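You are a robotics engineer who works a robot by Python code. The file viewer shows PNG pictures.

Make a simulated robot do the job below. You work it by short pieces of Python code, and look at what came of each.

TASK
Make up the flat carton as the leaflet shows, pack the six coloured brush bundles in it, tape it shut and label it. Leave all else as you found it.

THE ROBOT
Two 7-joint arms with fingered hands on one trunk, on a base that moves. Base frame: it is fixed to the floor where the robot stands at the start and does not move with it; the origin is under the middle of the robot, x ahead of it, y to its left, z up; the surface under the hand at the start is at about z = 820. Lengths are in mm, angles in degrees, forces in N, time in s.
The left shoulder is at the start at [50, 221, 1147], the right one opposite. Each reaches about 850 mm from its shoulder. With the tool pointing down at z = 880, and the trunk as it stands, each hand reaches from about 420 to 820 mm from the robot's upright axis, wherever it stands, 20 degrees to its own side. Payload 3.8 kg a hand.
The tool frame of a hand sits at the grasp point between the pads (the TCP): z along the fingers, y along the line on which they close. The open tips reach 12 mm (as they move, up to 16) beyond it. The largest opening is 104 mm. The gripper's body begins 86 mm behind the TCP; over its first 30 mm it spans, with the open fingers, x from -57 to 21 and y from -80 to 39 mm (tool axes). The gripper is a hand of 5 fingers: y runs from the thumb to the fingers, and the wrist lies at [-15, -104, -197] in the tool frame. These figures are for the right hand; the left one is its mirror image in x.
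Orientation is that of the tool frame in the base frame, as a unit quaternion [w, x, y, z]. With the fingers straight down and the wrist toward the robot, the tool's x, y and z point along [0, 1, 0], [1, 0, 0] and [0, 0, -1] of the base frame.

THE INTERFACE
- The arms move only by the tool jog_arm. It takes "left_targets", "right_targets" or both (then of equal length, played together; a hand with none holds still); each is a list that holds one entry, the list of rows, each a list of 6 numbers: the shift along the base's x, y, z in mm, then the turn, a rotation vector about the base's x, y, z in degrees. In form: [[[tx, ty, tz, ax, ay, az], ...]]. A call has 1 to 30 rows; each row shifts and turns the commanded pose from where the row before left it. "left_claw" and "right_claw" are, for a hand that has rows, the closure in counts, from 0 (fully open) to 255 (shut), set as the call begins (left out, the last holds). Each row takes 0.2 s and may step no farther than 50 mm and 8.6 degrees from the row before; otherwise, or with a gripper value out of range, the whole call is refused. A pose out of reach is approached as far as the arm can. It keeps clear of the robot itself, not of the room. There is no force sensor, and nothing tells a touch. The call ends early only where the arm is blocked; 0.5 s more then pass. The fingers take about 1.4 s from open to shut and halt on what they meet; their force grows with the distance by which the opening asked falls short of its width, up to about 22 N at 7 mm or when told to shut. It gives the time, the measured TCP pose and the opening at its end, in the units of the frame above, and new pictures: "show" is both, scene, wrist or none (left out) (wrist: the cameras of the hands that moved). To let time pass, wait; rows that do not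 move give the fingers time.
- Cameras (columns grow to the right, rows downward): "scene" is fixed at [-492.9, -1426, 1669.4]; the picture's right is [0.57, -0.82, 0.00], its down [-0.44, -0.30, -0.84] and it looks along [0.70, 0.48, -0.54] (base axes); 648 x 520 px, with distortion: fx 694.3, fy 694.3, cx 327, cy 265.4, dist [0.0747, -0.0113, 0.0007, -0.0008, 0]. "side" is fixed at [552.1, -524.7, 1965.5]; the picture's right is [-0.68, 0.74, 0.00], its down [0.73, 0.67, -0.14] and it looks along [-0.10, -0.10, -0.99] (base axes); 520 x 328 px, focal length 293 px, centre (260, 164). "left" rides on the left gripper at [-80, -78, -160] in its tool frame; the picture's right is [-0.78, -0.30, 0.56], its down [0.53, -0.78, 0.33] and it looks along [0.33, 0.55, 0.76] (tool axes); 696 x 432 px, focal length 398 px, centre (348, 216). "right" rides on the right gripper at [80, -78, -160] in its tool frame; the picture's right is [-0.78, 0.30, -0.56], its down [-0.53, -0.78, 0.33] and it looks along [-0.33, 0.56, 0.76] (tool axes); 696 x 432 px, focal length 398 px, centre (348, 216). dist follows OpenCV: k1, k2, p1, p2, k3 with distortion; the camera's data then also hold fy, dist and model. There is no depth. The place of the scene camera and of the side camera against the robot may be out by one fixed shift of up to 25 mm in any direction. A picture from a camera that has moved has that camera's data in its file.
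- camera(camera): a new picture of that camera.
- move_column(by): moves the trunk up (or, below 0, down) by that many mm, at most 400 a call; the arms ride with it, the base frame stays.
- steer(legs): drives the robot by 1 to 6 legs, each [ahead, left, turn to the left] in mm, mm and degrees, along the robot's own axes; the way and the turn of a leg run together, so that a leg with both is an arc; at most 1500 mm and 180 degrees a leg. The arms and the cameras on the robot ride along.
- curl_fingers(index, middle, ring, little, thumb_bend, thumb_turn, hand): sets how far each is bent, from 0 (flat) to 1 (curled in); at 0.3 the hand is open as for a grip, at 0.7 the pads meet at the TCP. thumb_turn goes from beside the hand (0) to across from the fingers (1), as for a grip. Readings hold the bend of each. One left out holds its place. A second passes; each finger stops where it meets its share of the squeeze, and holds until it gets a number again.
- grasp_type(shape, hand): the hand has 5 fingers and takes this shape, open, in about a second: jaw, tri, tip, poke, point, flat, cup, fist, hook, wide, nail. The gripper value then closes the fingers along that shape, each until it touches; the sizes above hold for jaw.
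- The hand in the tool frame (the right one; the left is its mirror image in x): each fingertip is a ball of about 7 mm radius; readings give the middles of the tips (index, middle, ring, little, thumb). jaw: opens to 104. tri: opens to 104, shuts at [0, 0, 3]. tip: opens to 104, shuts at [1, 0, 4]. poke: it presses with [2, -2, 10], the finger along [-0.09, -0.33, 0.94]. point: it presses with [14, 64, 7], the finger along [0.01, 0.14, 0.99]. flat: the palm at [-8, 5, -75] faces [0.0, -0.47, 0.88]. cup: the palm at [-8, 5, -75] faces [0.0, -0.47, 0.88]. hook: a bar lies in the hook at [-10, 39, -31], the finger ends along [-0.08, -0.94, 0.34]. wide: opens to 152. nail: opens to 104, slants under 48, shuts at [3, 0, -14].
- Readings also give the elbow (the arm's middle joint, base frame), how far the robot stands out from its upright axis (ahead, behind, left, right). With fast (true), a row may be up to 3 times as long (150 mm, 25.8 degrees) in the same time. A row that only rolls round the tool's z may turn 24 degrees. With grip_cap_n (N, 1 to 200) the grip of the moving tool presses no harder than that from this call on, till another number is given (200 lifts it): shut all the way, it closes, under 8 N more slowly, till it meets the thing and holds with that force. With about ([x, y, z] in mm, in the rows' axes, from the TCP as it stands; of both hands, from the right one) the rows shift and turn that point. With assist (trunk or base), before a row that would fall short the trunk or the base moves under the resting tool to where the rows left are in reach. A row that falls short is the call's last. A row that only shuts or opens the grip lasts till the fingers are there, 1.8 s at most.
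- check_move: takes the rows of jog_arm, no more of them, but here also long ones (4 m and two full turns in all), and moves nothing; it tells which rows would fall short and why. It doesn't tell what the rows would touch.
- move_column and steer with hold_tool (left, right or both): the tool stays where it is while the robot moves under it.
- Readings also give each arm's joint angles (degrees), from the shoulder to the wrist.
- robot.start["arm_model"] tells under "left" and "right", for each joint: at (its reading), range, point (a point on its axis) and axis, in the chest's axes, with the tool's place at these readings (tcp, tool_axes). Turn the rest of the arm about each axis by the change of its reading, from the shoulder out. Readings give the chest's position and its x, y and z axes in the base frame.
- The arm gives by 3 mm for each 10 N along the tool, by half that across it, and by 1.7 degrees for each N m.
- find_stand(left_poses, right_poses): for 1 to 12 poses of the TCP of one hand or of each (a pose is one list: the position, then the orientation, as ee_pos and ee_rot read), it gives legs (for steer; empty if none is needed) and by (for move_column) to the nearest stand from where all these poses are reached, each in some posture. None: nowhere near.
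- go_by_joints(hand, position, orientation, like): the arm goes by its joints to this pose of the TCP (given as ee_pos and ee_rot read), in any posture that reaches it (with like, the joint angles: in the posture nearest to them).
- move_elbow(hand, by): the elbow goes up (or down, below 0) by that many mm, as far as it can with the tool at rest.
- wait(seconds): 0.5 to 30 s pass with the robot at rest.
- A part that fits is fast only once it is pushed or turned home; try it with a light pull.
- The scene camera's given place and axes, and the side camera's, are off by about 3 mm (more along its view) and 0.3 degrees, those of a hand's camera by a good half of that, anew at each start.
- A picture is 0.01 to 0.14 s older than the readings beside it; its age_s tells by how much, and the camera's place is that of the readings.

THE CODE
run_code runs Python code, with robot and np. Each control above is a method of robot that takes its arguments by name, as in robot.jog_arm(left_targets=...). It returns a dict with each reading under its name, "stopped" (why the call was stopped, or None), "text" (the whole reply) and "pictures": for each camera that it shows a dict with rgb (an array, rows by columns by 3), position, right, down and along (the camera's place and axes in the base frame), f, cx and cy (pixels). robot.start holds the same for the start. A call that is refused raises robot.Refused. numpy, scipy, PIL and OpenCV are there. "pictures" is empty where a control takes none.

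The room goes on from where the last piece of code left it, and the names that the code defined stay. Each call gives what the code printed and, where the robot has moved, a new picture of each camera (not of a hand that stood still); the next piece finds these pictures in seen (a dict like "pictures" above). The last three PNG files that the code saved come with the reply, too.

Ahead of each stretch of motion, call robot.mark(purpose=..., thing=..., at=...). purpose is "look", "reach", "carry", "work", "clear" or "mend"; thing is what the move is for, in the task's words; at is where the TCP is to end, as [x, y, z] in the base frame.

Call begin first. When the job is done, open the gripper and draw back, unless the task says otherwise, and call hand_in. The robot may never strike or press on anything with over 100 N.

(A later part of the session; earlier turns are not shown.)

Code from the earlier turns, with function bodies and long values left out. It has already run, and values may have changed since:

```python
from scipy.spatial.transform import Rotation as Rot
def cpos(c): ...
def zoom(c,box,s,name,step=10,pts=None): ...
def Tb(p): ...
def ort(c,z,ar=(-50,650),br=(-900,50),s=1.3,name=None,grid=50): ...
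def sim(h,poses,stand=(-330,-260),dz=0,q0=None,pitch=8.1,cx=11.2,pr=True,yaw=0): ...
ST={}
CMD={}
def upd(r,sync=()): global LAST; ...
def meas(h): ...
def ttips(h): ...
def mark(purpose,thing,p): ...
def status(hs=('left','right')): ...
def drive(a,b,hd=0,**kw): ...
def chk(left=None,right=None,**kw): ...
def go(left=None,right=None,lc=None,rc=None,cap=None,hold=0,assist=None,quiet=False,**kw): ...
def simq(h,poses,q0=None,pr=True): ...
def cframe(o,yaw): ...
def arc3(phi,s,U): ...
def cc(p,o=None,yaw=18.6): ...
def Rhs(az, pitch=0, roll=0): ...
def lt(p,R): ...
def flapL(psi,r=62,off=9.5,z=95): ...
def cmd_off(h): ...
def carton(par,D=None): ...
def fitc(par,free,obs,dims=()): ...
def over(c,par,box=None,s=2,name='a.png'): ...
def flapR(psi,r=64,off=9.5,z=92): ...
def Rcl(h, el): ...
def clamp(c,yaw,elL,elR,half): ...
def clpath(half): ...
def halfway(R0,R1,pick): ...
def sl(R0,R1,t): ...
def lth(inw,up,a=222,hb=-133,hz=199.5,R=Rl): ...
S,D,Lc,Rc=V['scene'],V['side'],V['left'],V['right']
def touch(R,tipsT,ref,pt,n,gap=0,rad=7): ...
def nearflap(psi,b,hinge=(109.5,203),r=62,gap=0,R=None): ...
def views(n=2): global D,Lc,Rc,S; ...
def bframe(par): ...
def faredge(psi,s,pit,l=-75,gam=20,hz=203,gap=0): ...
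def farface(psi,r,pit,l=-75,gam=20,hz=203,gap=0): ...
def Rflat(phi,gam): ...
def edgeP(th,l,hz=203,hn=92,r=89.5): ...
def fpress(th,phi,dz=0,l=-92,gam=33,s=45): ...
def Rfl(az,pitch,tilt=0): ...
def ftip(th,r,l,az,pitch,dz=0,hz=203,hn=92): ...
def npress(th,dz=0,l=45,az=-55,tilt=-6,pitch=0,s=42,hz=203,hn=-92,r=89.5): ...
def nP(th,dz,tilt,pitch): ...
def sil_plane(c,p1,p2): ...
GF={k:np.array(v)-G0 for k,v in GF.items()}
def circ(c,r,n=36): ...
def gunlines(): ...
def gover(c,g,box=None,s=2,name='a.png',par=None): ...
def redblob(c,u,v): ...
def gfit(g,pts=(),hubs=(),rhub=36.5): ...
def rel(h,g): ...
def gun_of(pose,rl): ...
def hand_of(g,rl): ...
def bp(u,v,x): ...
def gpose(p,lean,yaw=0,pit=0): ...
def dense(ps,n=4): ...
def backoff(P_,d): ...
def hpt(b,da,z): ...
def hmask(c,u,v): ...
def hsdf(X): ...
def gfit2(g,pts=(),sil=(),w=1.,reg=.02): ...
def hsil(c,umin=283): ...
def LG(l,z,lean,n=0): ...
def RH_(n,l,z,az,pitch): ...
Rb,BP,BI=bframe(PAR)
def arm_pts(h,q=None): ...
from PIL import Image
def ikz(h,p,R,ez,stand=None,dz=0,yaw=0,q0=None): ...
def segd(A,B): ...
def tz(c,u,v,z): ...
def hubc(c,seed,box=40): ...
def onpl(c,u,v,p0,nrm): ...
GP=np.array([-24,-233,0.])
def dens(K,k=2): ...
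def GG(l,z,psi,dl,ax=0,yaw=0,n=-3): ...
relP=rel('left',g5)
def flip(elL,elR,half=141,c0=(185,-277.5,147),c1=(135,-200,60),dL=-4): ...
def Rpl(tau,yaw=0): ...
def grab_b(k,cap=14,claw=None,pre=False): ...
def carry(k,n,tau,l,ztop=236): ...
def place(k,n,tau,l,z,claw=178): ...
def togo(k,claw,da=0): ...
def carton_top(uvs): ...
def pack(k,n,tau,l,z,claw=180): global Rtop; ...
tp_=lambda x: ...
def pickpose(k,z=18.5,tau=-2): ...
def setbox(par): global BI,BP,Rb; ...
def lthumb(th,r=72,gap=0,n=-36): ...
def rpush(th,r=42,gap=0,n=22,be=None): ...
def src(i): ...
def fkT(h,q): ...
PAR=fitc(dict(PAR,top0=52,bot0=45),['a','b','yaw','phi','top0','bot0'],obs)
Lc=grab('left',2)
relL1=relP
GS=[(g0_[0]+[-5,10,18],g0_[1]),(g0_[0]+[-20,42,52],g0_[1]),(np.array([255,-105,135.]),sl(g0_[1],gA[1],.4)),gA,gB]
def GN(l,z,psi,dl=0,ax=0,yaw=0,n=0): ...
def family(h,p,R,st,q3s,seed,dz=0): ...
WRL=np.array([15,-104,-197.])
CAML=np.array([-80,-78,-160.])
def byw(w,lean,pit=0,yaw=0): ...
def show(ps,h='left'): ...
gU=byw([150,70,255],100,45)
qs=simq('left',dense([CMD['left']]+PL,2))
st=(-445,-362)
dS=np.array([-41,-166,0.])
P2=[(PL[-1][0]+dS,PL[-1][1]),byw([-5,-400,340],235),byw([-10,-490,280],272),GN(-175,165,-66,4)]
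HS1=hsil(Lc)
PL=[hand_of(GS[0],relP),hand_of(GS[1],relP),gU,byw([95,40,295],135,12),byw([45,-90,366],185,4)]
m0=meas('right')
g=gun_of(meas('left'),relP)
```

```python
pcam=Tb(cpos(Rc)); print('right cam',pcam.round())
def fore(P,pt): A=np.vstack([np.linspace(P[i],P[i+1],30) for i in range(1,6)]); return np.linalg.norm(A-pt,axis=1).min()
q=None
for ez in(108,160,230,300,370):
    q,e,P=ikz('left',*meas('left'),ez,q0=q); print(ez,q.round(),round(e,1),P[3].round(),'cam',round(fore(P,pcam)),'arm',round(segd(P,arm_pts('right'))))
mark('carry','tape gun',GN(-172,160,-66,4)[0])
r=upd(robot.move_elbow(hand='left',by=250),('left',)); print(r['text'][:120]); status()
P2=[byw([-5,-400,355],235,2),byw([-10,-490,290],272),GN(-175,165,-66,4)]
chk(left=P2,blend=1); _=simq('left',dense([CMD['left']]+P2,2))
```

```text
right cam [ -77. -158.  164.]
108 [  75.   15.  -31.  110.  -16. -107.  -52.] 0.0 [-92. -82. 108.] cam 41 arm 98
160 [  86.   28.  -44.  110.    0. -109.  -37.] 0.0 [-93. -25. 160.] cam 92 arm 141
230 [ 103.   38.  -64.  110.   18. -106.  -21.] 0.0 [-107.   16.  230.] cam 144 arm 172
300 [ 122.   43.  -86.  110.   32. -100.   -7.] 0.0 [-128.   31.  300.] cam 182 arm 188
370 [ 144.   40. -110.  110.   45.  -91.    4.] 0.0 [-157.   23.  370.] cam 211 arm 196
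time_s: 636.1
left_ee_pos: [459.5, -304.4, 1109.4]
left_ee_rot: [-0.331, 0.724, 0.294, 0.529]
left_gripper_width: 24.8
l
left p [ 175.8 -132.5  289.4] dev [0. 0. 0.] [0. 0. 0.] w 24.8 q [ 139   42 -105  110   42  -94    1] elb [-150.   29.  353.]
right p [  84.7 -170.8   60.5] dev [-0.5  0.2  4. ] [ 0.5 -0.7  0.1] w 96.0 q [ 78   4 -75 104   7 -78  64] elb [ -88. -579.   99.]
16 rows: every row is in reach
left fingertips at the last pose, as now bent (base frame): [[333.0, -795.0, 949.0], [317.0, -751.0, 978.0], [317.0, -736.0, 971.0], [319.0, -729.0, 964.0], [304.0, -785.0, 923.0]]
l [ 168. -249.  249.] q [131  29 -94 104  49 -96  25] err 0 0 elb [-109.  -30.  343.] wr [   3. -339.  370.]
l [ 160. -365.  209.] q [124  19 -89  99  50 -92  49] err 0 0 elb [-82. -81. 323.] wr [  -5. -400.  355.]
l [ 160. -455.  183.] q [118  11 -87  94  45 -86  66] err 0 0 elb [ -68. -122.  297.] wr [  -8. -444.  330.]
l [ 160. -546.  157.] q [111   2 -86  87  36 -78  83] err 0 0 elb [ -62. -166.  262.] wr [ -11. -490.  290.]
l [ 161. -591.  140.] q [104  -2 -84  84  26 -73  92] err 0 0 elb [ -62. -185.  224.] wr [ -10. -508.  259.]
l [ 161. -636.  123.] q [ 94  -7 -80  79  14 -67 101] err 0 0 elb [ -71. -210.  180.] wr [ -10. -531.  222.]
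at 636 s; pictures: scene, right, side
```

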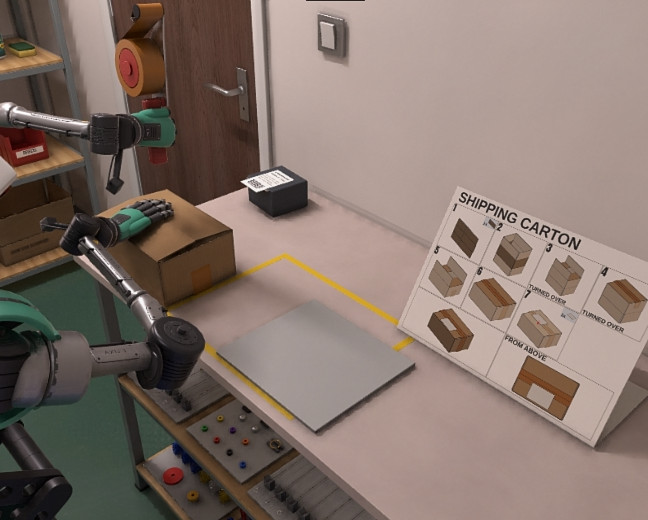

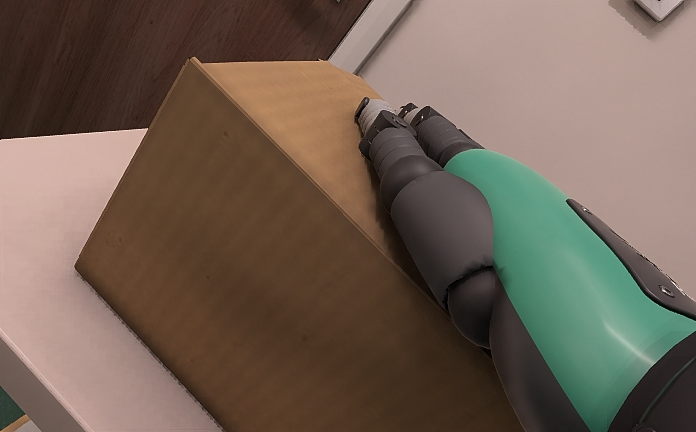

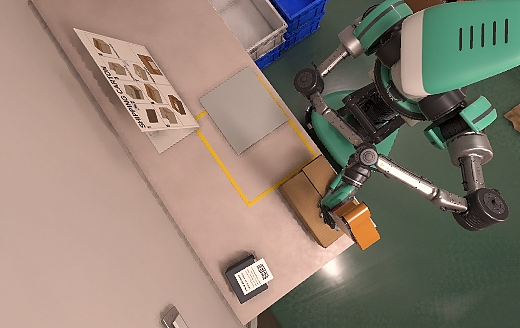

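```python
pR=(CMD['right'][0]+[0,0,-7],CMD['right'][1])
P2=[byw([-5,-400,360],235,2),byw([-10,-478,318],268)]
go(left=P2,right=[pR,pR],blend=1,v=36,w=6.5)
print('arm',segd(arm_pts('left'),arm_pts('right')),BI(ttips('right')).round())
views(3); g=gun_of(meas('left'),relP)
gover(S,g,(140,70,400,320),4,'a.png',PAR); gover(D,g,(200,60,380,240),5.5,'b.png',PAR)
chk(left=[GN(-175,165,-66,4)])
```

```text
left p [ 157.2 -524.3  182.4] dev [-2.9  0.4  1.2] [-0.5 -0.2  0.1] w 24.8 q [114   4 -84  89  39 -81  78] elb [ -62. -157.  276.]
right p [  84.5 -170.5   55.4] dev [-0.7  0.5  5.9] [ 0.7 -0.8  0.4] w 0.3 q [ 78   4 -76 104   6 -77  65] elb [ -88. -578.   99.]
arm 118.07045121454382 [[ 17.  78. 208.]
 [ 37.  63. 209.]
 [ 37.  38. 209.]
 [ 24.   8. 209.]
 [-34.  81. 211.]]
5 rows: every row is in reach
left fingertips at the last pose, as now bent (base frame): [[333.0, -795.0, 949.0], [317.0, -751.0, 978.0], [317.0, -737.0, 970.0], [318.0, -730.0, 964.0], [304.0, -785.0, 923.0]]
at 640 s; pictures: scene, right, left, side, a.png, b.png
```

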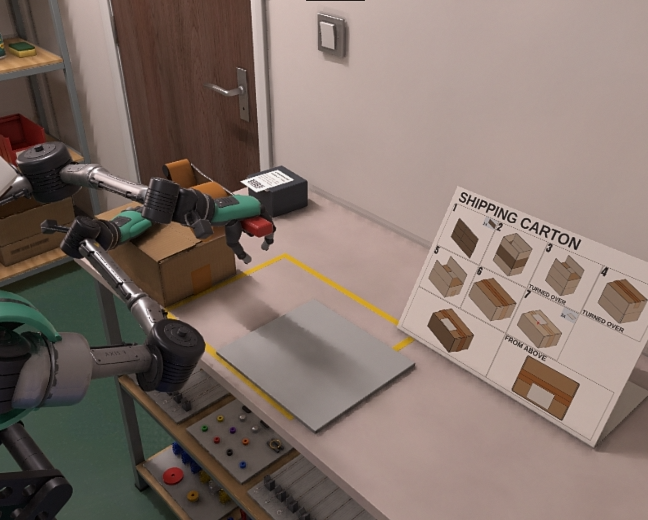

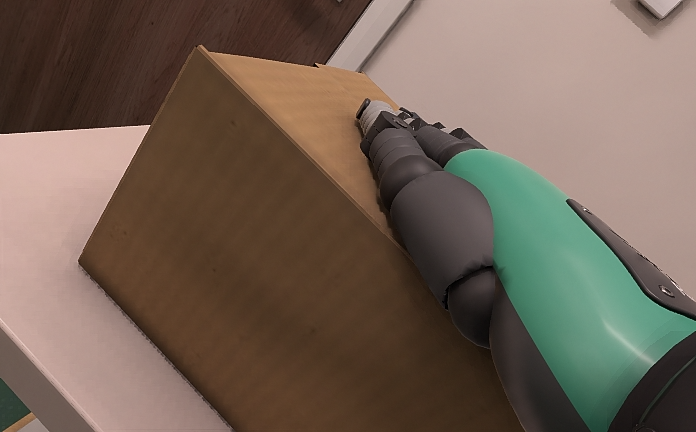

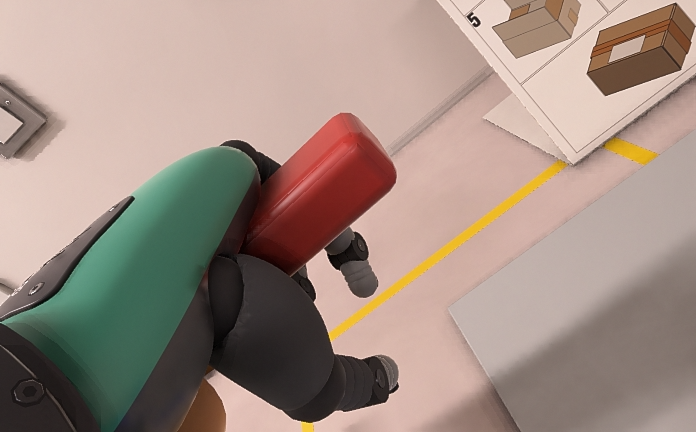

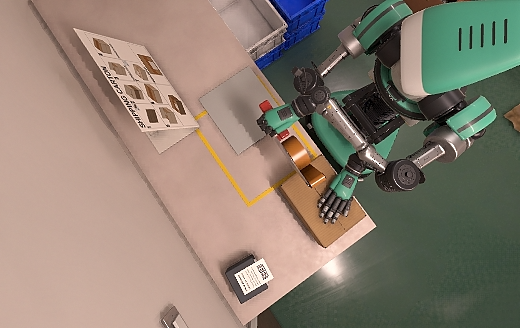

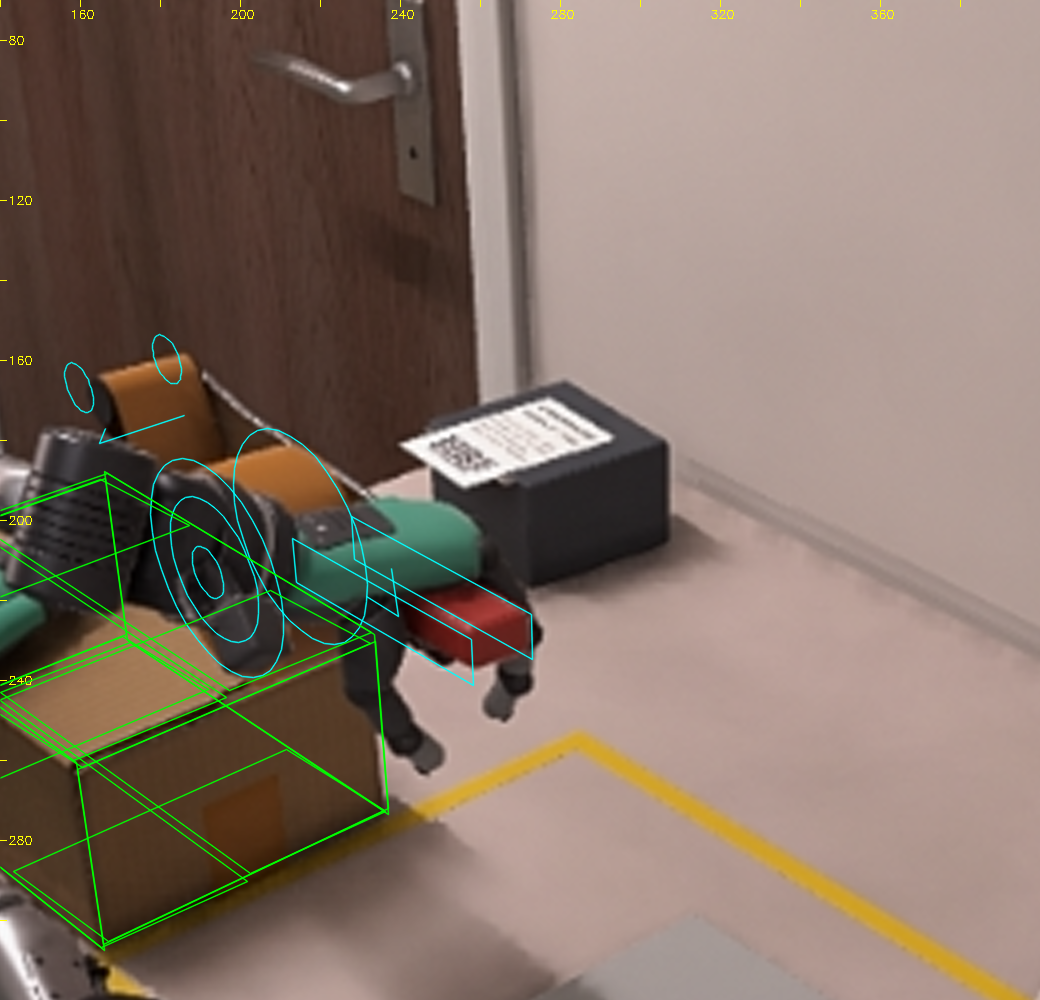

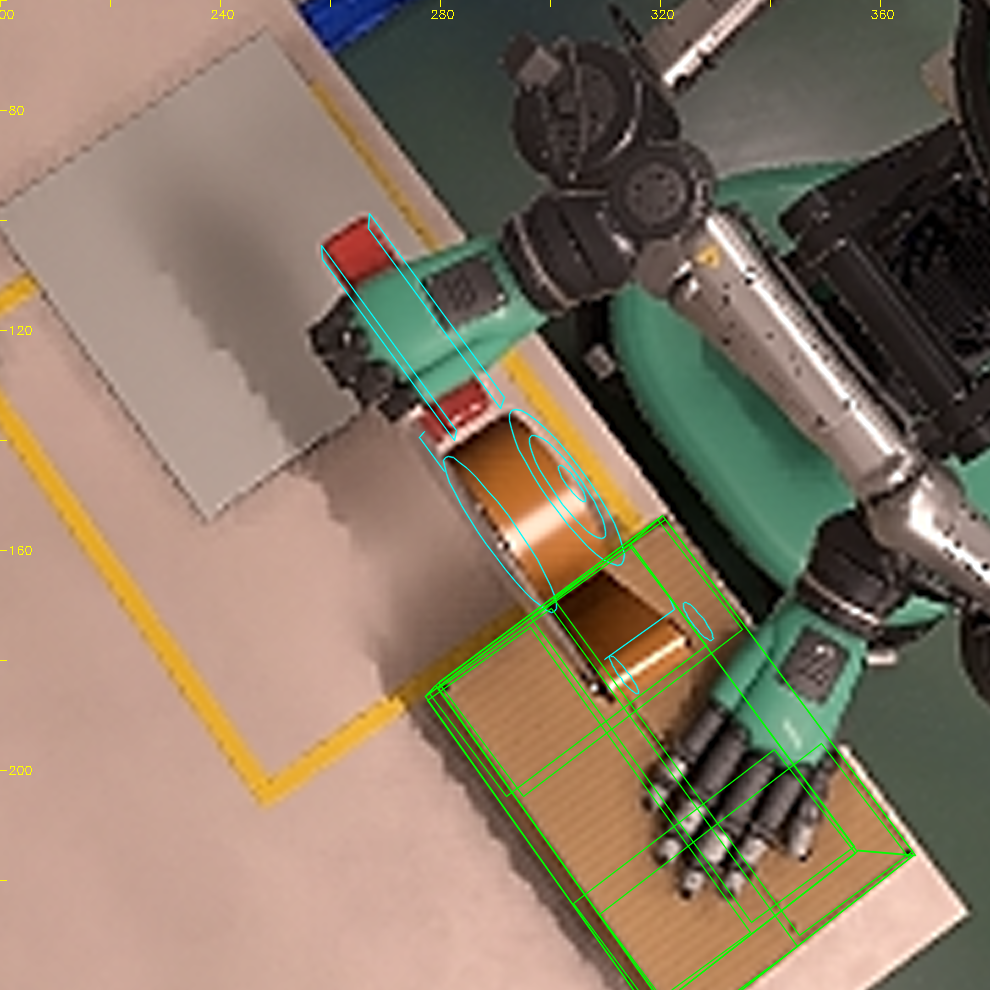

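```python
r=upd(robot.move_elbow(hand='left',by=125),('left',))
r=upd(robot.move_elbow(hand='right',by=-35),('right',)); status()
pR=(np.array([85.2,-171,49.]),pR[1])
P3=[GN(-172,225,-80,4),GN(-170,170,-66,4,n=-6)]
qs=simq('left',dense([CMD['left']]+P3+[GN(-137,165,-66,6,n=-6)],2)); print([round(segd(arm_pts('left',q),arm_pts('right'))) for q in qs])
show(dense([CMD['left']]+P3,3))
chk(P3,[pR,pR],blend=.6)
```

```text
left p [ 159.  -523.7  183.3] dev [-0.3 -0.2 -0.2] [0. 0. 0.] w 24.8 q [ 143    0 -113   89   64  -60   95] elb [-115. -172.  400.]
right p [  85.3 -171.1   55.3] dev [0. 0. 0.] [0. 0. 0.] w 0.0 q [ 69   1 -69 103   1 -78  57] elb [-113. -567.   63.]
l [ 160. -580.  152.] q [112  -3 -88  82  35 -75  87] err 0 0 elb [ -64. -192.  264.] wr [ -11. -517.  282.]
l [ 161. -636.  120.] q [103 -12 -86  73  25 -71  92] err 0 0 elb [ -72. -235.  221.] wr [ -10. -558.  242.]
l [ 158. -633.  124.] q [ 99  -8 -83  78  20 -70  97] err 0 0 elb [ -68. -218.  204.] wr [ -13. -541.  235.]
l [ 155. -631.  128.] q [ 94  -5 -80  82  14 -69 101] err 0 0 elb [ -68. -204.  180.] wr [ -16. -526.  227.]
l [ 155. -613.  125.] q [ 93  -2 -79  86  14 -70  99] err 0 0 elb [ -66. -188.  175.] wr [ -16. -510.  225.]
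l [ 155. -596.  121.] q [ 92   1 -79  89  14 -71  98] err 0 0 elb [ -66. -173.  170.] wr [ -16. -494.  224.]
[92, 41, 31, 14, 14, 14]
roller [ 129. -310.  237.] roll [ 129. -419.  186.] hand [ 160. -561.  162.] wr [ -10. -503.  295.] cam [  11. -605.  281.]
roller [ 129. -343.  196.] roll [ 129. -455.  154.] hand [ 160. -599.  141.] wr [ -10. -530.  269.] cam [  12. -633.  263.]
roller [ 130. -377.  154.] roll [ 130. -492.  121.] hand [ 161. -636.  120.] wr [  -9. -558.  242.] cam [  12. -661.  244.]
roller [ 128. -373.  136.] roll [ 128. -491.  112.] hand [ 159. -634.  123.] wr [ -11. -547.  237.] cam [  10. -649.  248.]
roller [ 126. -371.  117.] roll [ 126. -490.  103.] hand [ 157. -633.  125.] wr [ -13. -536.  232.] cam [   8. -637.  252.]
roller [ 124. -371.   98.] roll [ 124. -491.   94.] hand [ 155. -631.  128.] wr [ -15. -526.  227.] cam [   6. -625.  254.]
6 rows: every row is in reach
left fingertips at the last pose, as now bent (base frame): [[328.0, -790.0, 951.0], [313.0, -746.0, 981.0], [312.0, -732.0, 972.0], [314.0, -725.0, 967.0], [300.0, -780.0, 925.0]]
right fingertips at the last pose, as now bent (base frame): [[435.0, -295.0, 928.0], [450.0, -315.0, 927.0], [446.0, -337.0, 928.0], [426.0, -365.0, 929.0], [386.0, -282.0, 931.0]]
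at 643 s; pictures: scene, side
```

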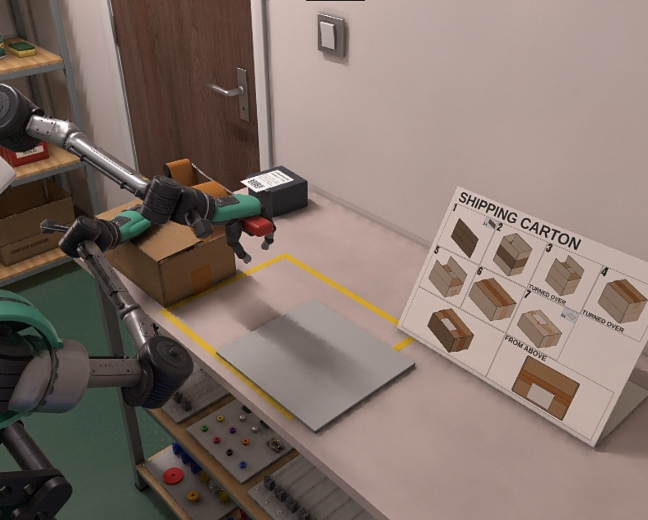

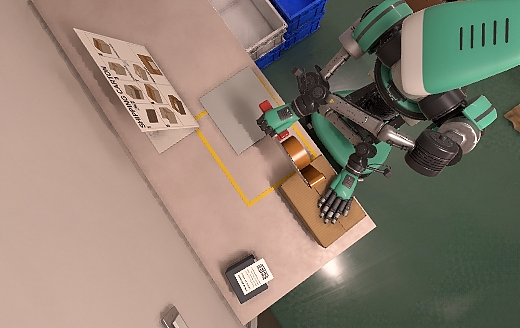

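```python
go(left=[GN(-168,205,-76,4,n=-6)],right=[pR],v=30,w=6)
print('arm',segd(arm_pts('left'),arm_pts('right')),BI(ttips('right')).round())
views(4); g=gun_of(meas('left'),relP); print(BI(g[0]))
gover(S,g,(170,150,350,310),6,'a.png',PAR); gover(D,g,(210,50,340,190),7.5,'b.png',PAR)
```

```text
left p [ 153.3 -632.4  114. ] dev [-1.6  0.4 -3.9] [ 0.4 -0.1  0.1] w 25.1 q [115 -10 -99  77  35 -65 107] elb [ -73. -222.  271.]
right p [  84.4 -170.8   54.7] dev [-0.8  0.2  5.7] [ 0.6 -0.7  0.2] w 96.0 q [ 69   1 -69 103   1 -78  56] elb [-112. -567.   62.]
arm 88.00669071798139 [[ 17.  78. 208.]
 [ 36.  62. 208.]
 [ 38.  39. 208.]
 [ 24.   7. 209.]
 [-32.  79. 210.]]
[  -7.9 -164.4  218.9]
at 644 s; pictures: scene, right, left, side, a.png, b.png
```

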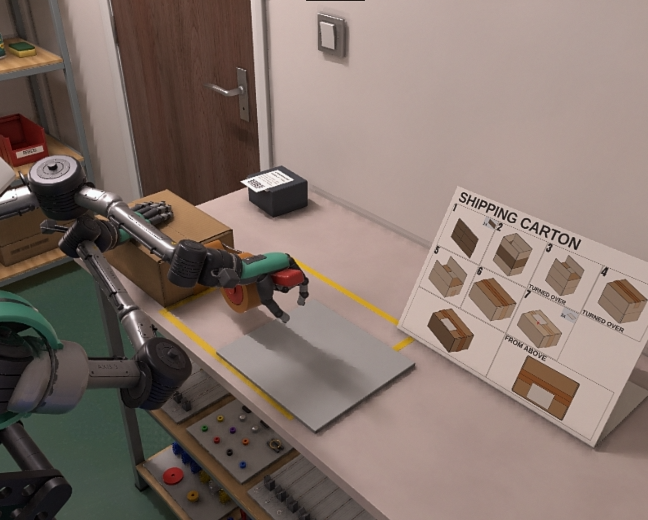

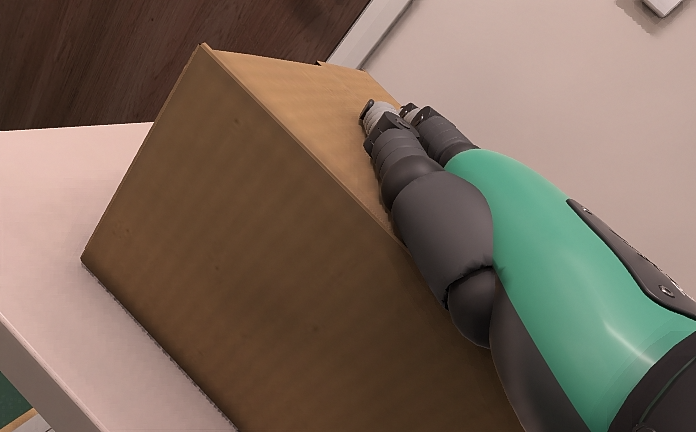

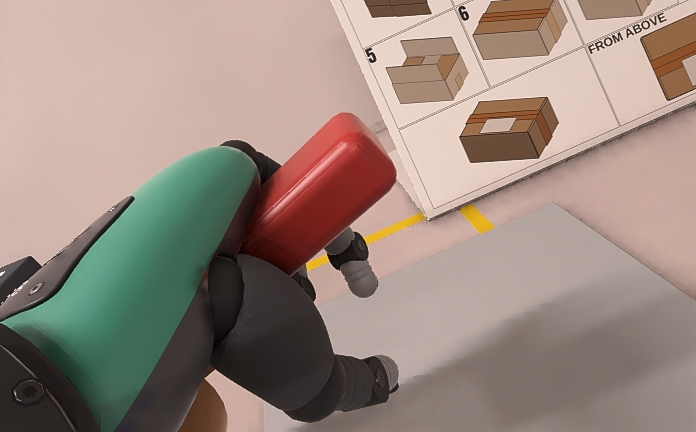

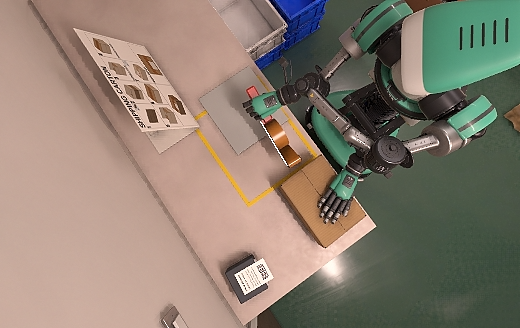

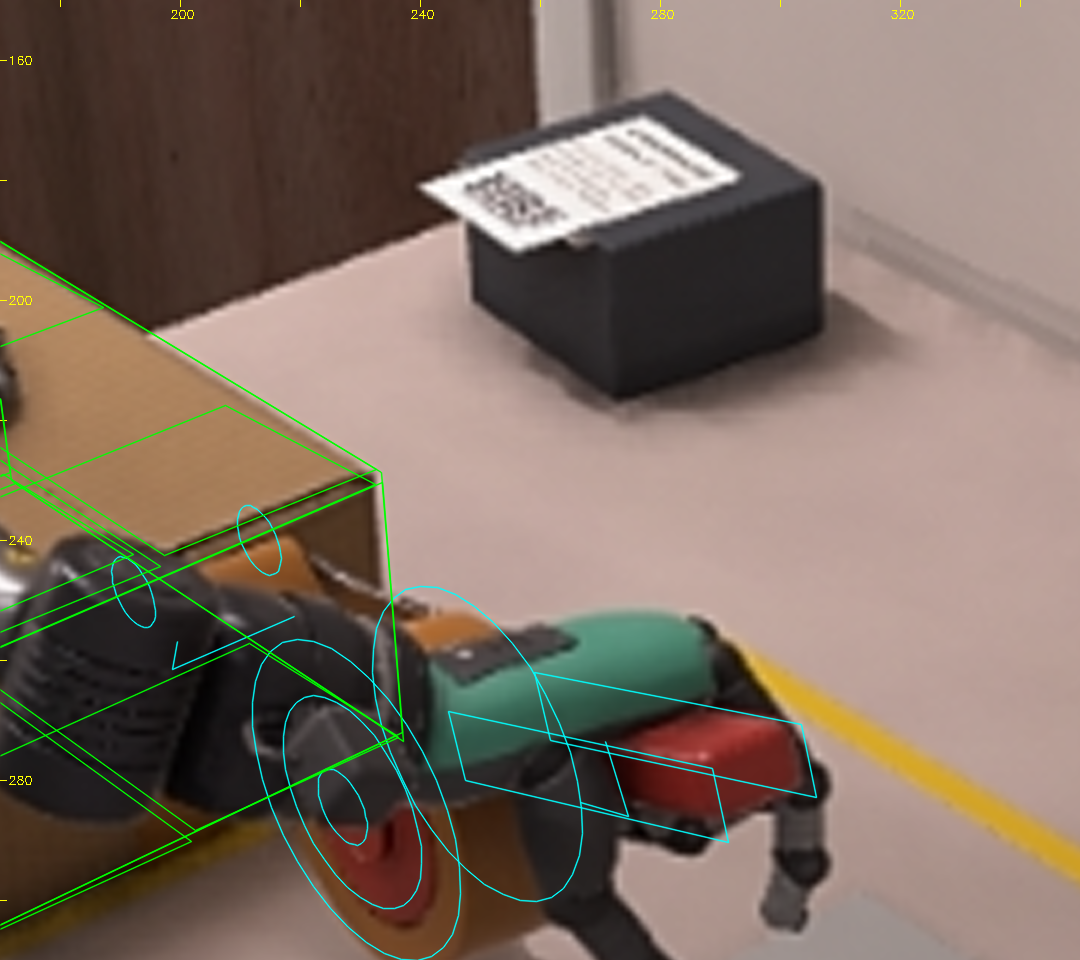

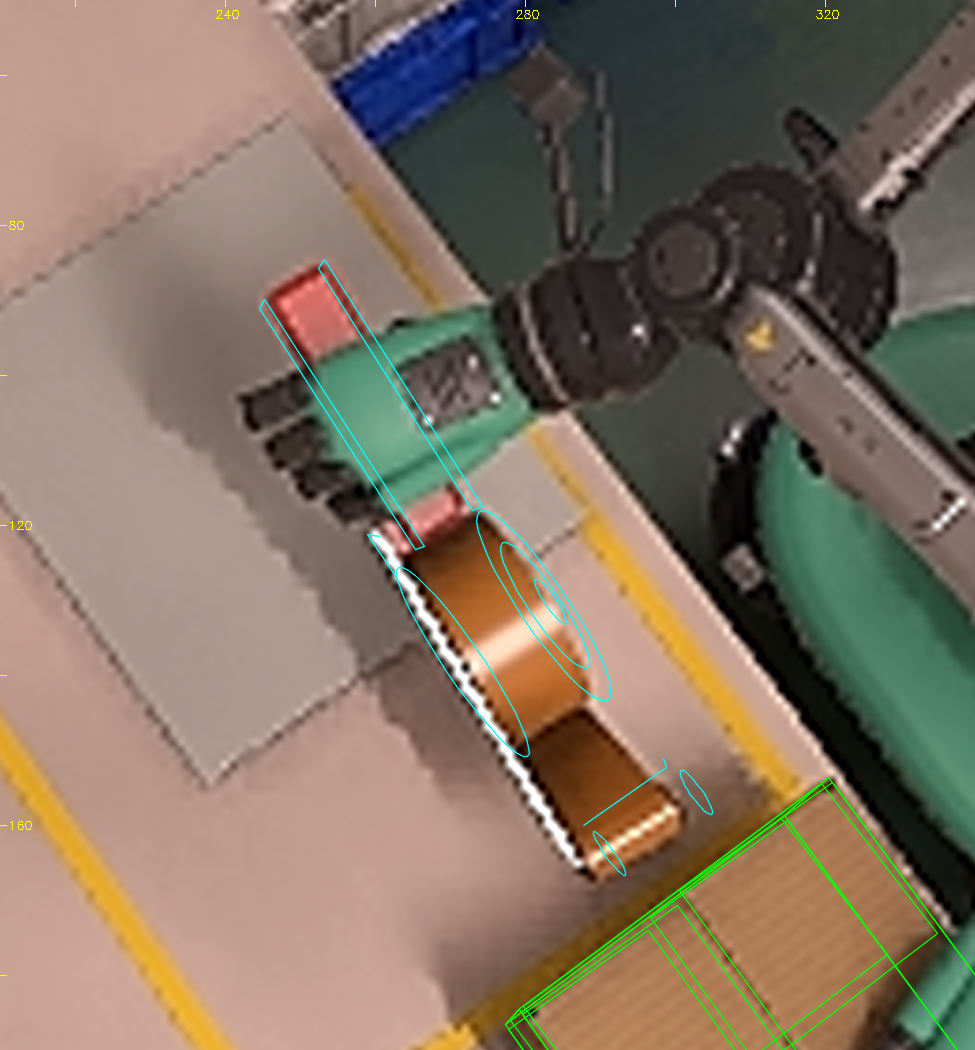

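```python
GF['roller2']=np.array([0,0,-24.8])
views(6)
zoom(S,(195,232,315,322),9,'a.png'); zoom(D,(270,135,330,190),17,'b.png')
im=ort(D,117,(20,240),(-360,-50),3.3,None,grid=20); Image.fromarray(im).save('c.png')
```

```text
at 644 s; pictures: a.png, b.png, c.png
```

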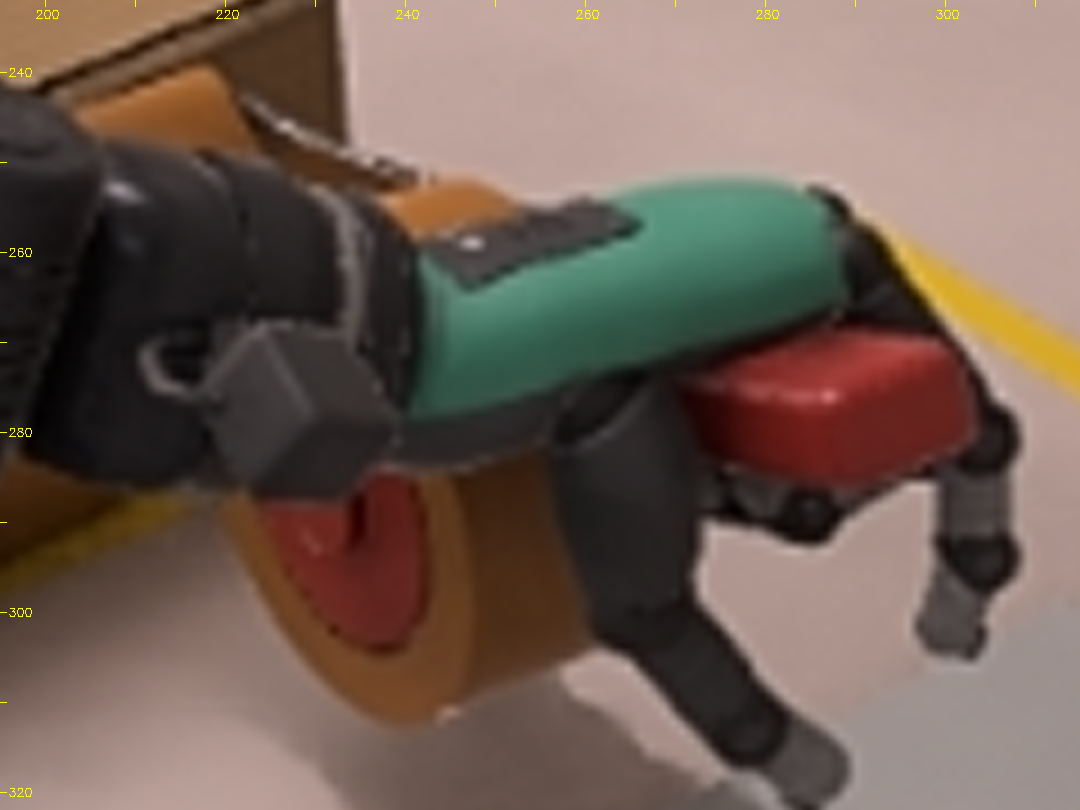

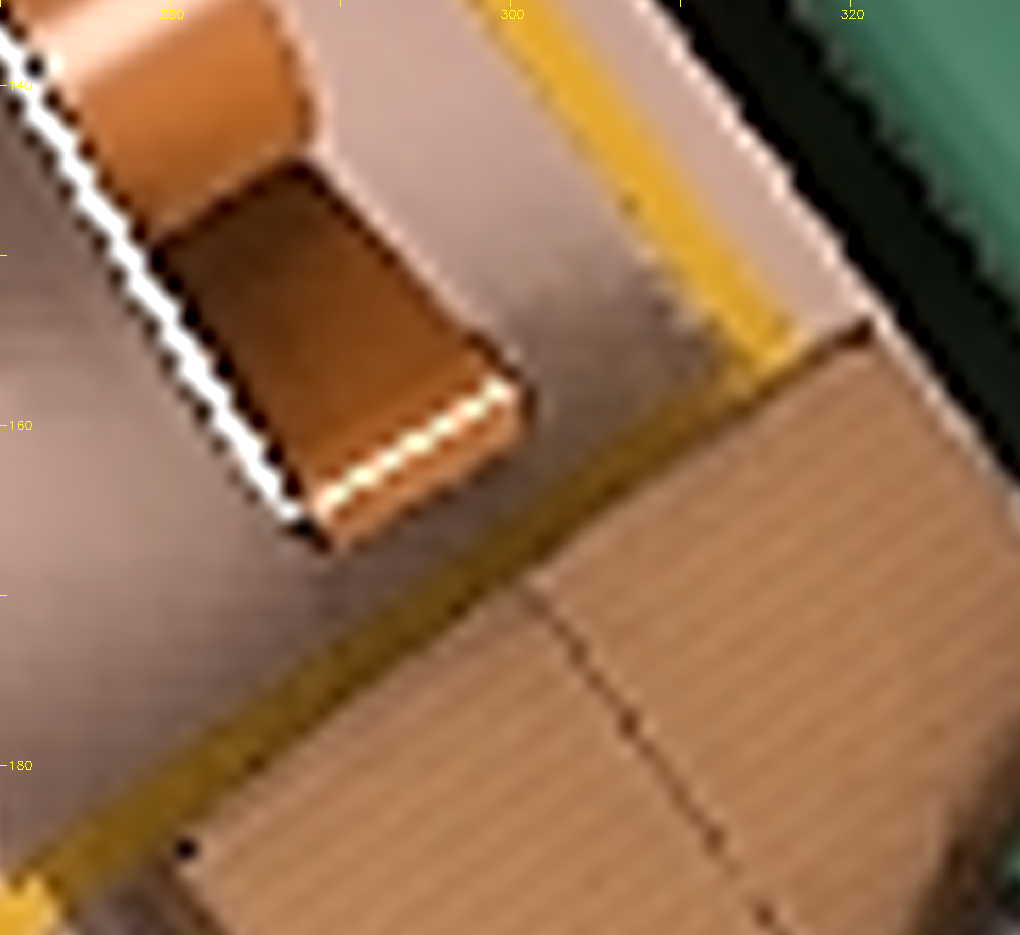

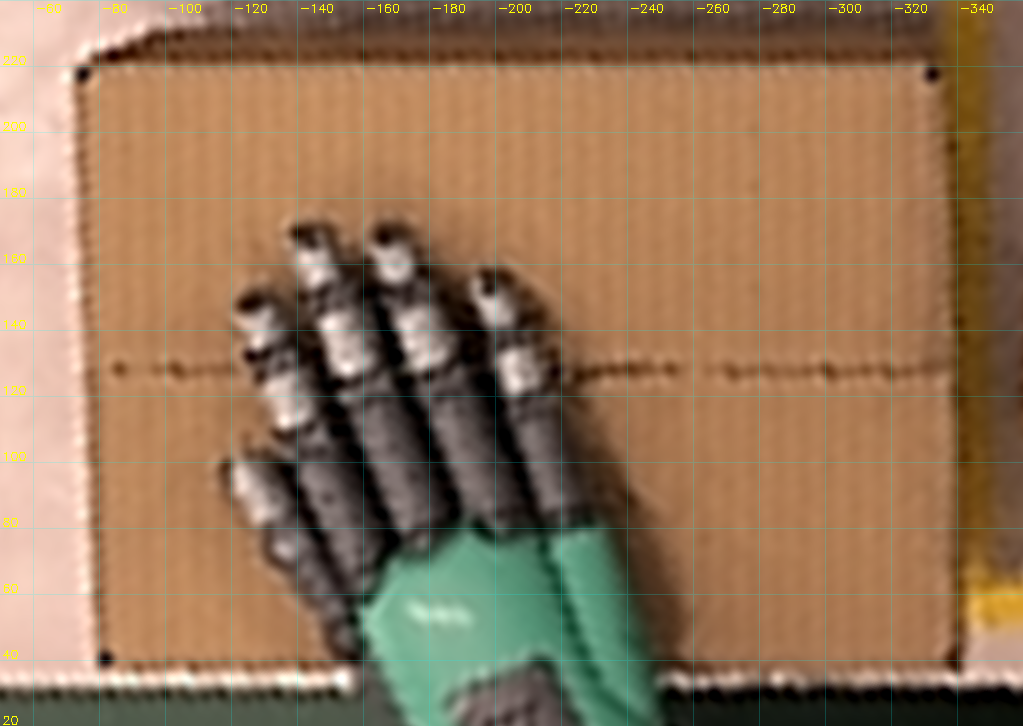

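```python
PAR.update(a=128.,b=-207.,yaw=0.); setbox(PAR)
g=gun_of(meas('left'),relP)
ct=hubc(S,(236,298),25); ct=ct[ct[:,1]>288.5]
g6=gfit(g,pts=[('roller',D,299.6,157.6),('roller2',D,288.6,165.0),('plate',D,260.5,121.8),('hend',D,249.8,87.5),('hend',S,294.8,277.8),('knob',S,230.3,287.3),('roller2',S,218.5,245)],hubs=[(S,ct)],rhub=35.4)
print(BI(g[0]),BI(g6[0]),np.degrees((g6[1]*g[1].inv()).as_rotvec()))
print('axes',(g6[1].as_matrix().T).round(3))
print('grip shift',g[1].inv().apply(g6[0]+g6[1].apply(GP)-g[0]-g[1].apply(GP)))
u=g6[1].apply(GP); print('psi',np.degrees(np.arctan2(u[1],u[2])))
gover(S,g6,(195,225,315,322),9,'a.png'); gover(D,g6,(235,75,325,185),10,'b.png')
```

```text
rms 4.0
[  -6.3 -164.4  218.9] [   4.2 -165.5  207.5] [-3.4 -0.3 -2.6]
axes [[ 0.   0.3  0.9]
 [ 0.   0.9 -0.3]
 [-1.   0.  -0. ]]
grip shift [2.6 1.2 0.1]
psi -77.00594084777023
at 644 s; pictures: a.png, b.png
```

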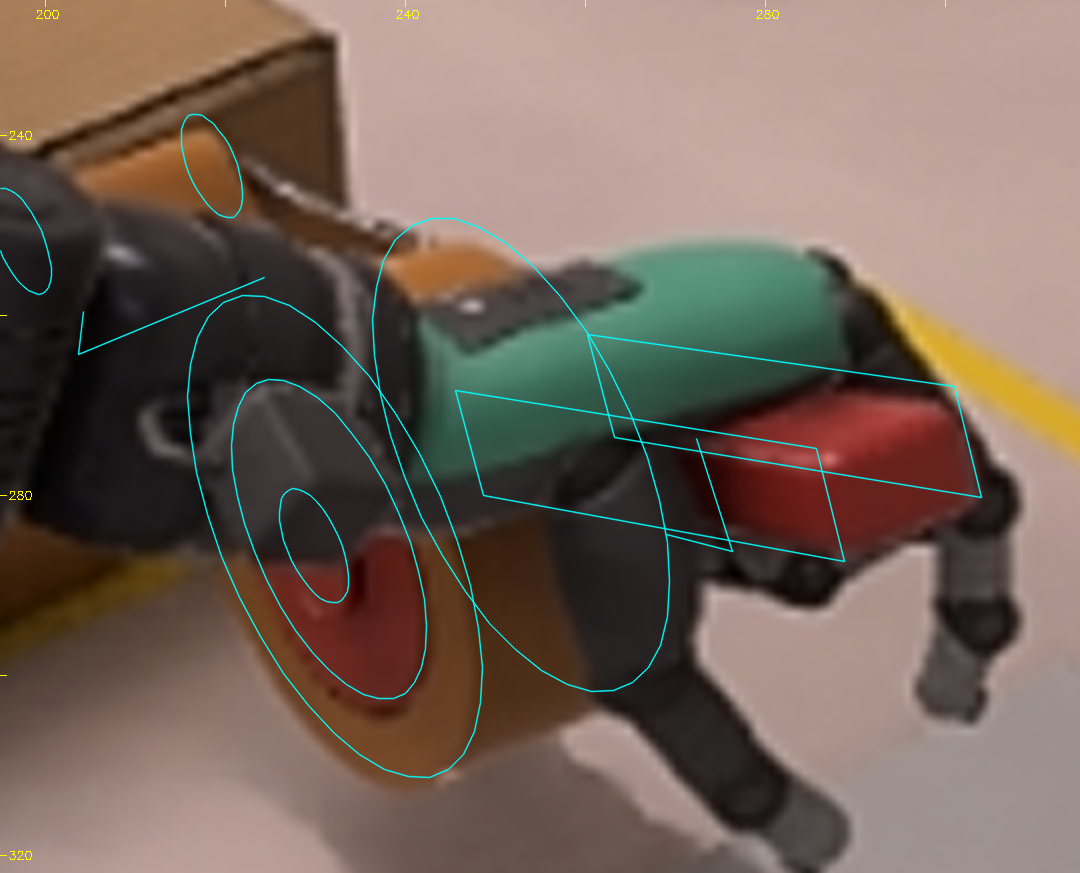

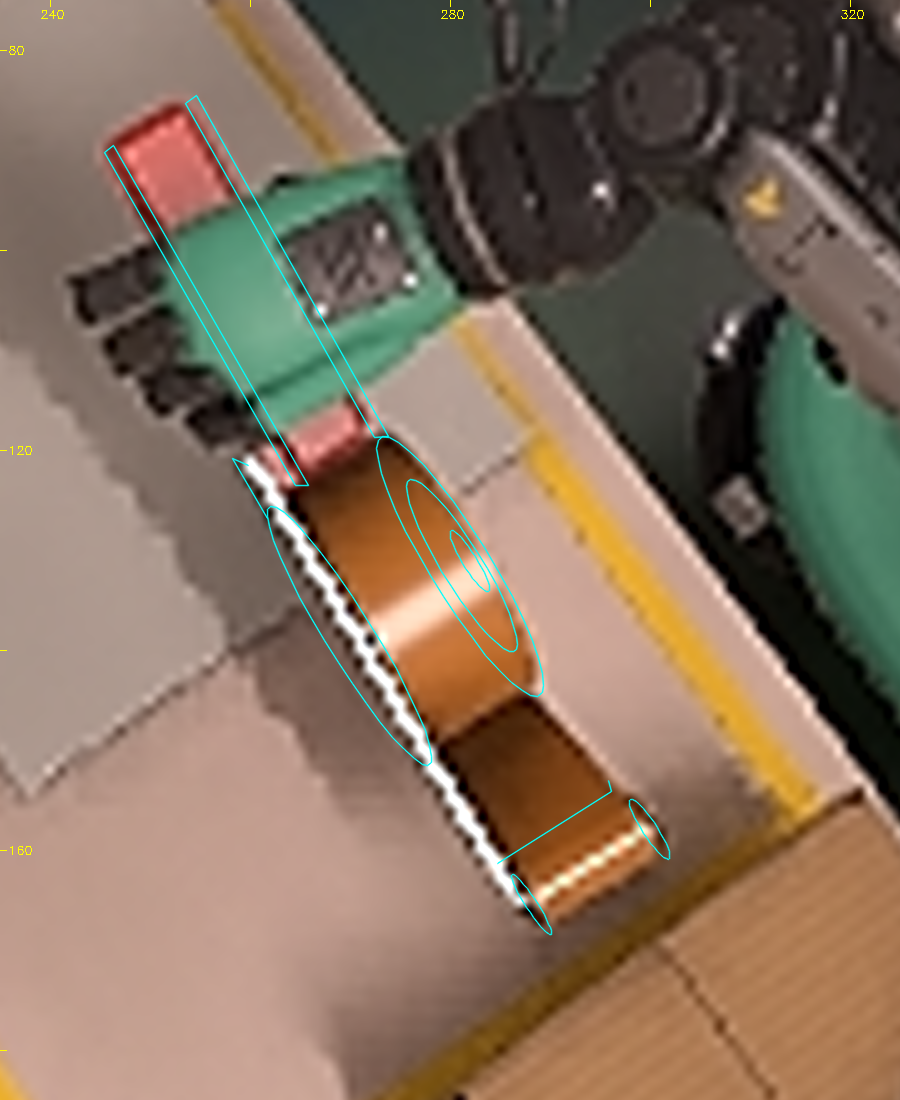

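```python
ct=np.array([(224,289),(226,293.5),(228.3,297.5),(233,303),(237.5,304.6),(241,302),(242.6,296),(242,289)],float)
g6=gfit(g,pts=[('roller',D,299.6,157.6),('roller2',D,288.6,165.0),('plate',D,260.5,121.8),('hend',D,249.8,87.5),('hend',S,294.8,277.8),('knob',S,230.3,287.3),('roller2',S,218.5,245)],hubs=[(S,ct)],rhub=35.4)
def ginfo(g):
    u=Rb.inv().apply(g[1].apply(GP)); zz=Rb.inv().apply(g[1].apply([0,0,1]))
    print('roller',BI(g[0]).round(1),'psi %.1f'%np.degrees(np.arctan2(u[1],u[2])),'axis dev l %.1f z %.1f'%(np.degrees(zz[1]),np.degrees(zz[2])),'grip',BI(g[0]+g[1].apply(GP)).round(1),'roll bottom %.0f'%((g[0]+g[1].apply([-56.3,-106.4,0]))[2]-55))
ginfo(g); ginfo(g6)
def unlean(gf,gm):
    a=(gf[1].inv()*gm[1]).as_rotvec()[2]; R=gf[1]*Rot.from_rotvec([0,0,a]); print('droop',np.degrees(a))
    return (gf[0]+gf[1].apply(GP)-R.apply(GP),R)
g7=unlean(g6,g); ginfo(g7); relL1=rel('left',g7); print(relL1[0]-relP[0])
gover(S,g6,(195,225,315,322),9,'a.png'); gover(D,g6,(235,75,325,185),10,'b.png')
for k in[(-160,152,-65,4.5),(-146.5,150,-65,6)]: show([GN(*k)]); ginfo(gun_of(GN(*k[:3]),relL1))
```

```text
rms 1.86
roller [  -6.3 -164.4  218.9] psi -80.4 axis dev l -0.1 z -0.1 grip [  -5.9 -395.3  258. ] roll bottom 51
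roller [   2.7 -166.2  203.5] psi -76.4 axis dev l 2.1 z -0.3 grip [  -5.9 -393.8  258.4] roll bottom 44
droop -3.9504516808952133
roller [   2.7 -163.   219.3] psi -80.4 axis dev l 2.1 z -0.3 grip [  -5.9 -393.8  258.4] roll bottom 51
[2.8 8.2 2.8]
roller [ 128. -360.   82.] roll [ 128. -480.   79.] hand [ 160. -620.  113.] wr [ -13. -520.  213.] cam [  13. -618.  241.]
roller [   0. -160.  152.] psi -65.0 axis dev l 0.0 z -0.0 grip [  -0.  -372.3  251.1] roll bottom 16
roller [ 128. -344.   86.] roll [ 128. -464.   80.] hand [ 160. -605.  110.] wr [ -13. -508.  213.] cam [  13. -607.  238.]
roller [   0.  -146.5  150. ] psi -65.0 axis dev l 0.0 z -0.0 grip [  -0.  -358.8  249.1] roll bottom 14
at 644 s; pictures: a.png, b.png
```

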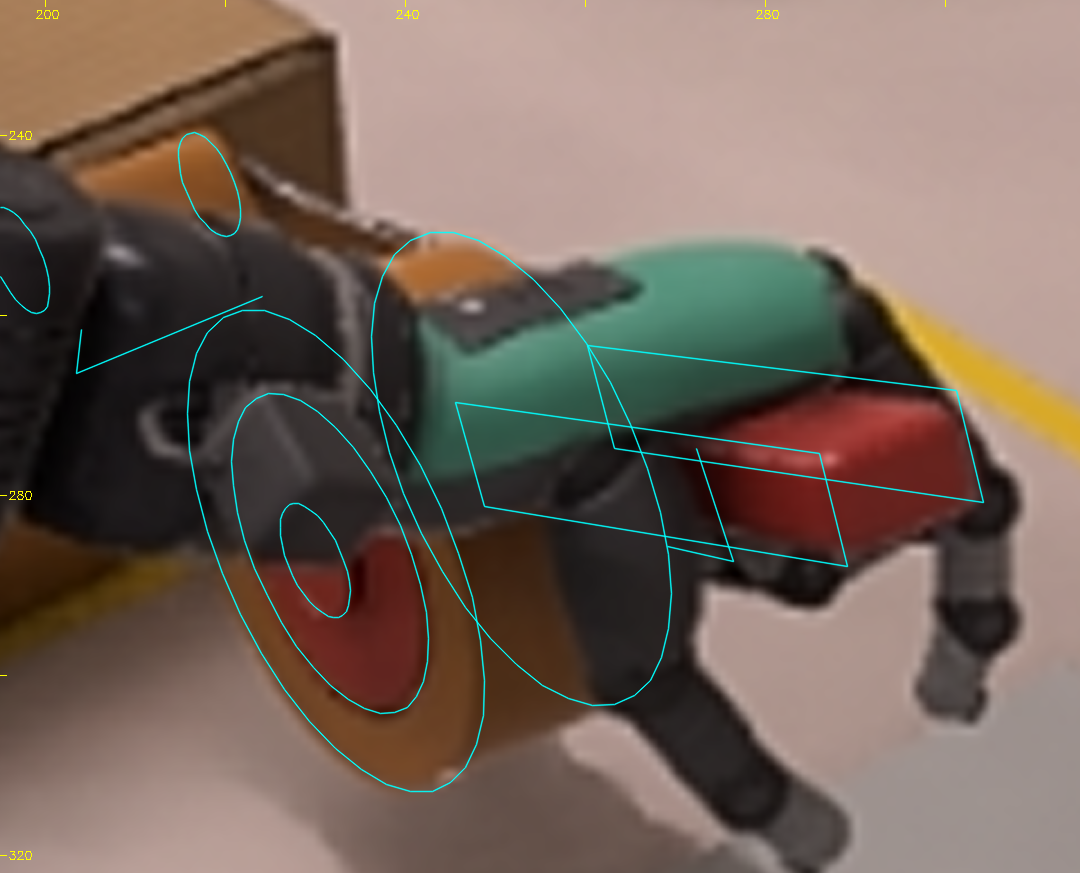

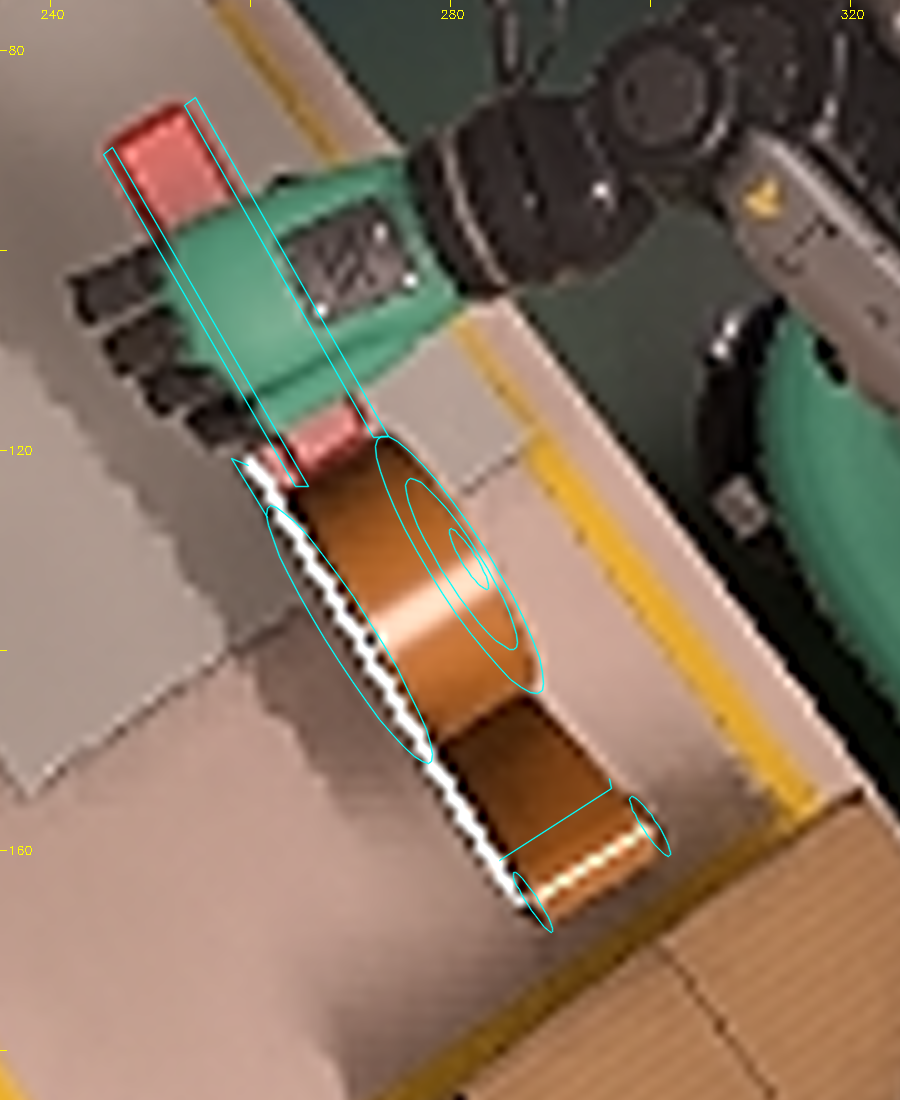

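```python
CMD['left']=meas('left')
A1=GN(-155,151,-68,4)
chk(left=[A1,GN(-144.5,147,-67,7,3.5)])
mark('reach','right end wall of the carton with the tape gun',A1[0])
go(left=[A1],v=18,w=4); status(['right'])
print('arm',segd(arm_pts('left'),arm_pts('right')),'cam',fore(arm_pts('left'),Tb(cpos(Rc))))
views(5); g=gun_of(meas('left'),relL1)
def drooped(g,d): R=g[1]*Rot.from_rotvec([0,0,np.radians(d)]); return (g[0]+g[1].apply(GP)-R.apply(GP),R)
gd=drooped(g,4); ginfo(gd)
gover(S,gd,(175,215,315,325),7.5,'a.png'); gover(D,gd,(235,75,330,190),9,'b.png'); zoom(S,(20,130,200,330),5,'c.png')
```

```text
3 rows: every row is in reach
left fingertips at the last pose, as now bent (base frame): [[342.0, -763.0, 924.0], [324.0, -722.0, 956.0], [324.0, -706.0, 948.0], [325.0, -699.0, 943.0], [313.0, -752.0, 898.0]]
left p [ 160.8 -618.6  101. ] dev [ 0.8 -1.   1.7] [-0.4  0.   0.1] w 25.1 q [ 114   -6 -103   81   30  -62  121] elb [ -68. -207.  270.]
right p [  84.3 -170.8   54.4] dev [-0.9  0.2  5.4] [ 0.7 -0.4  0.3] w 96.0 q [ 68   1 -69 103   1 -78  56] elb [-115. -565.   63.]
arm 81.3586730457901 cam 112.84308994294823
roller [   0.1 -156.3  151.1] psi -67.6 axis dev l -0.1 z 0.0 grip [   0.7 -372.9  240.2] roll bottom 10
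at 646 s; pictures: scene, left, side, a.png, b.png, c.png
```

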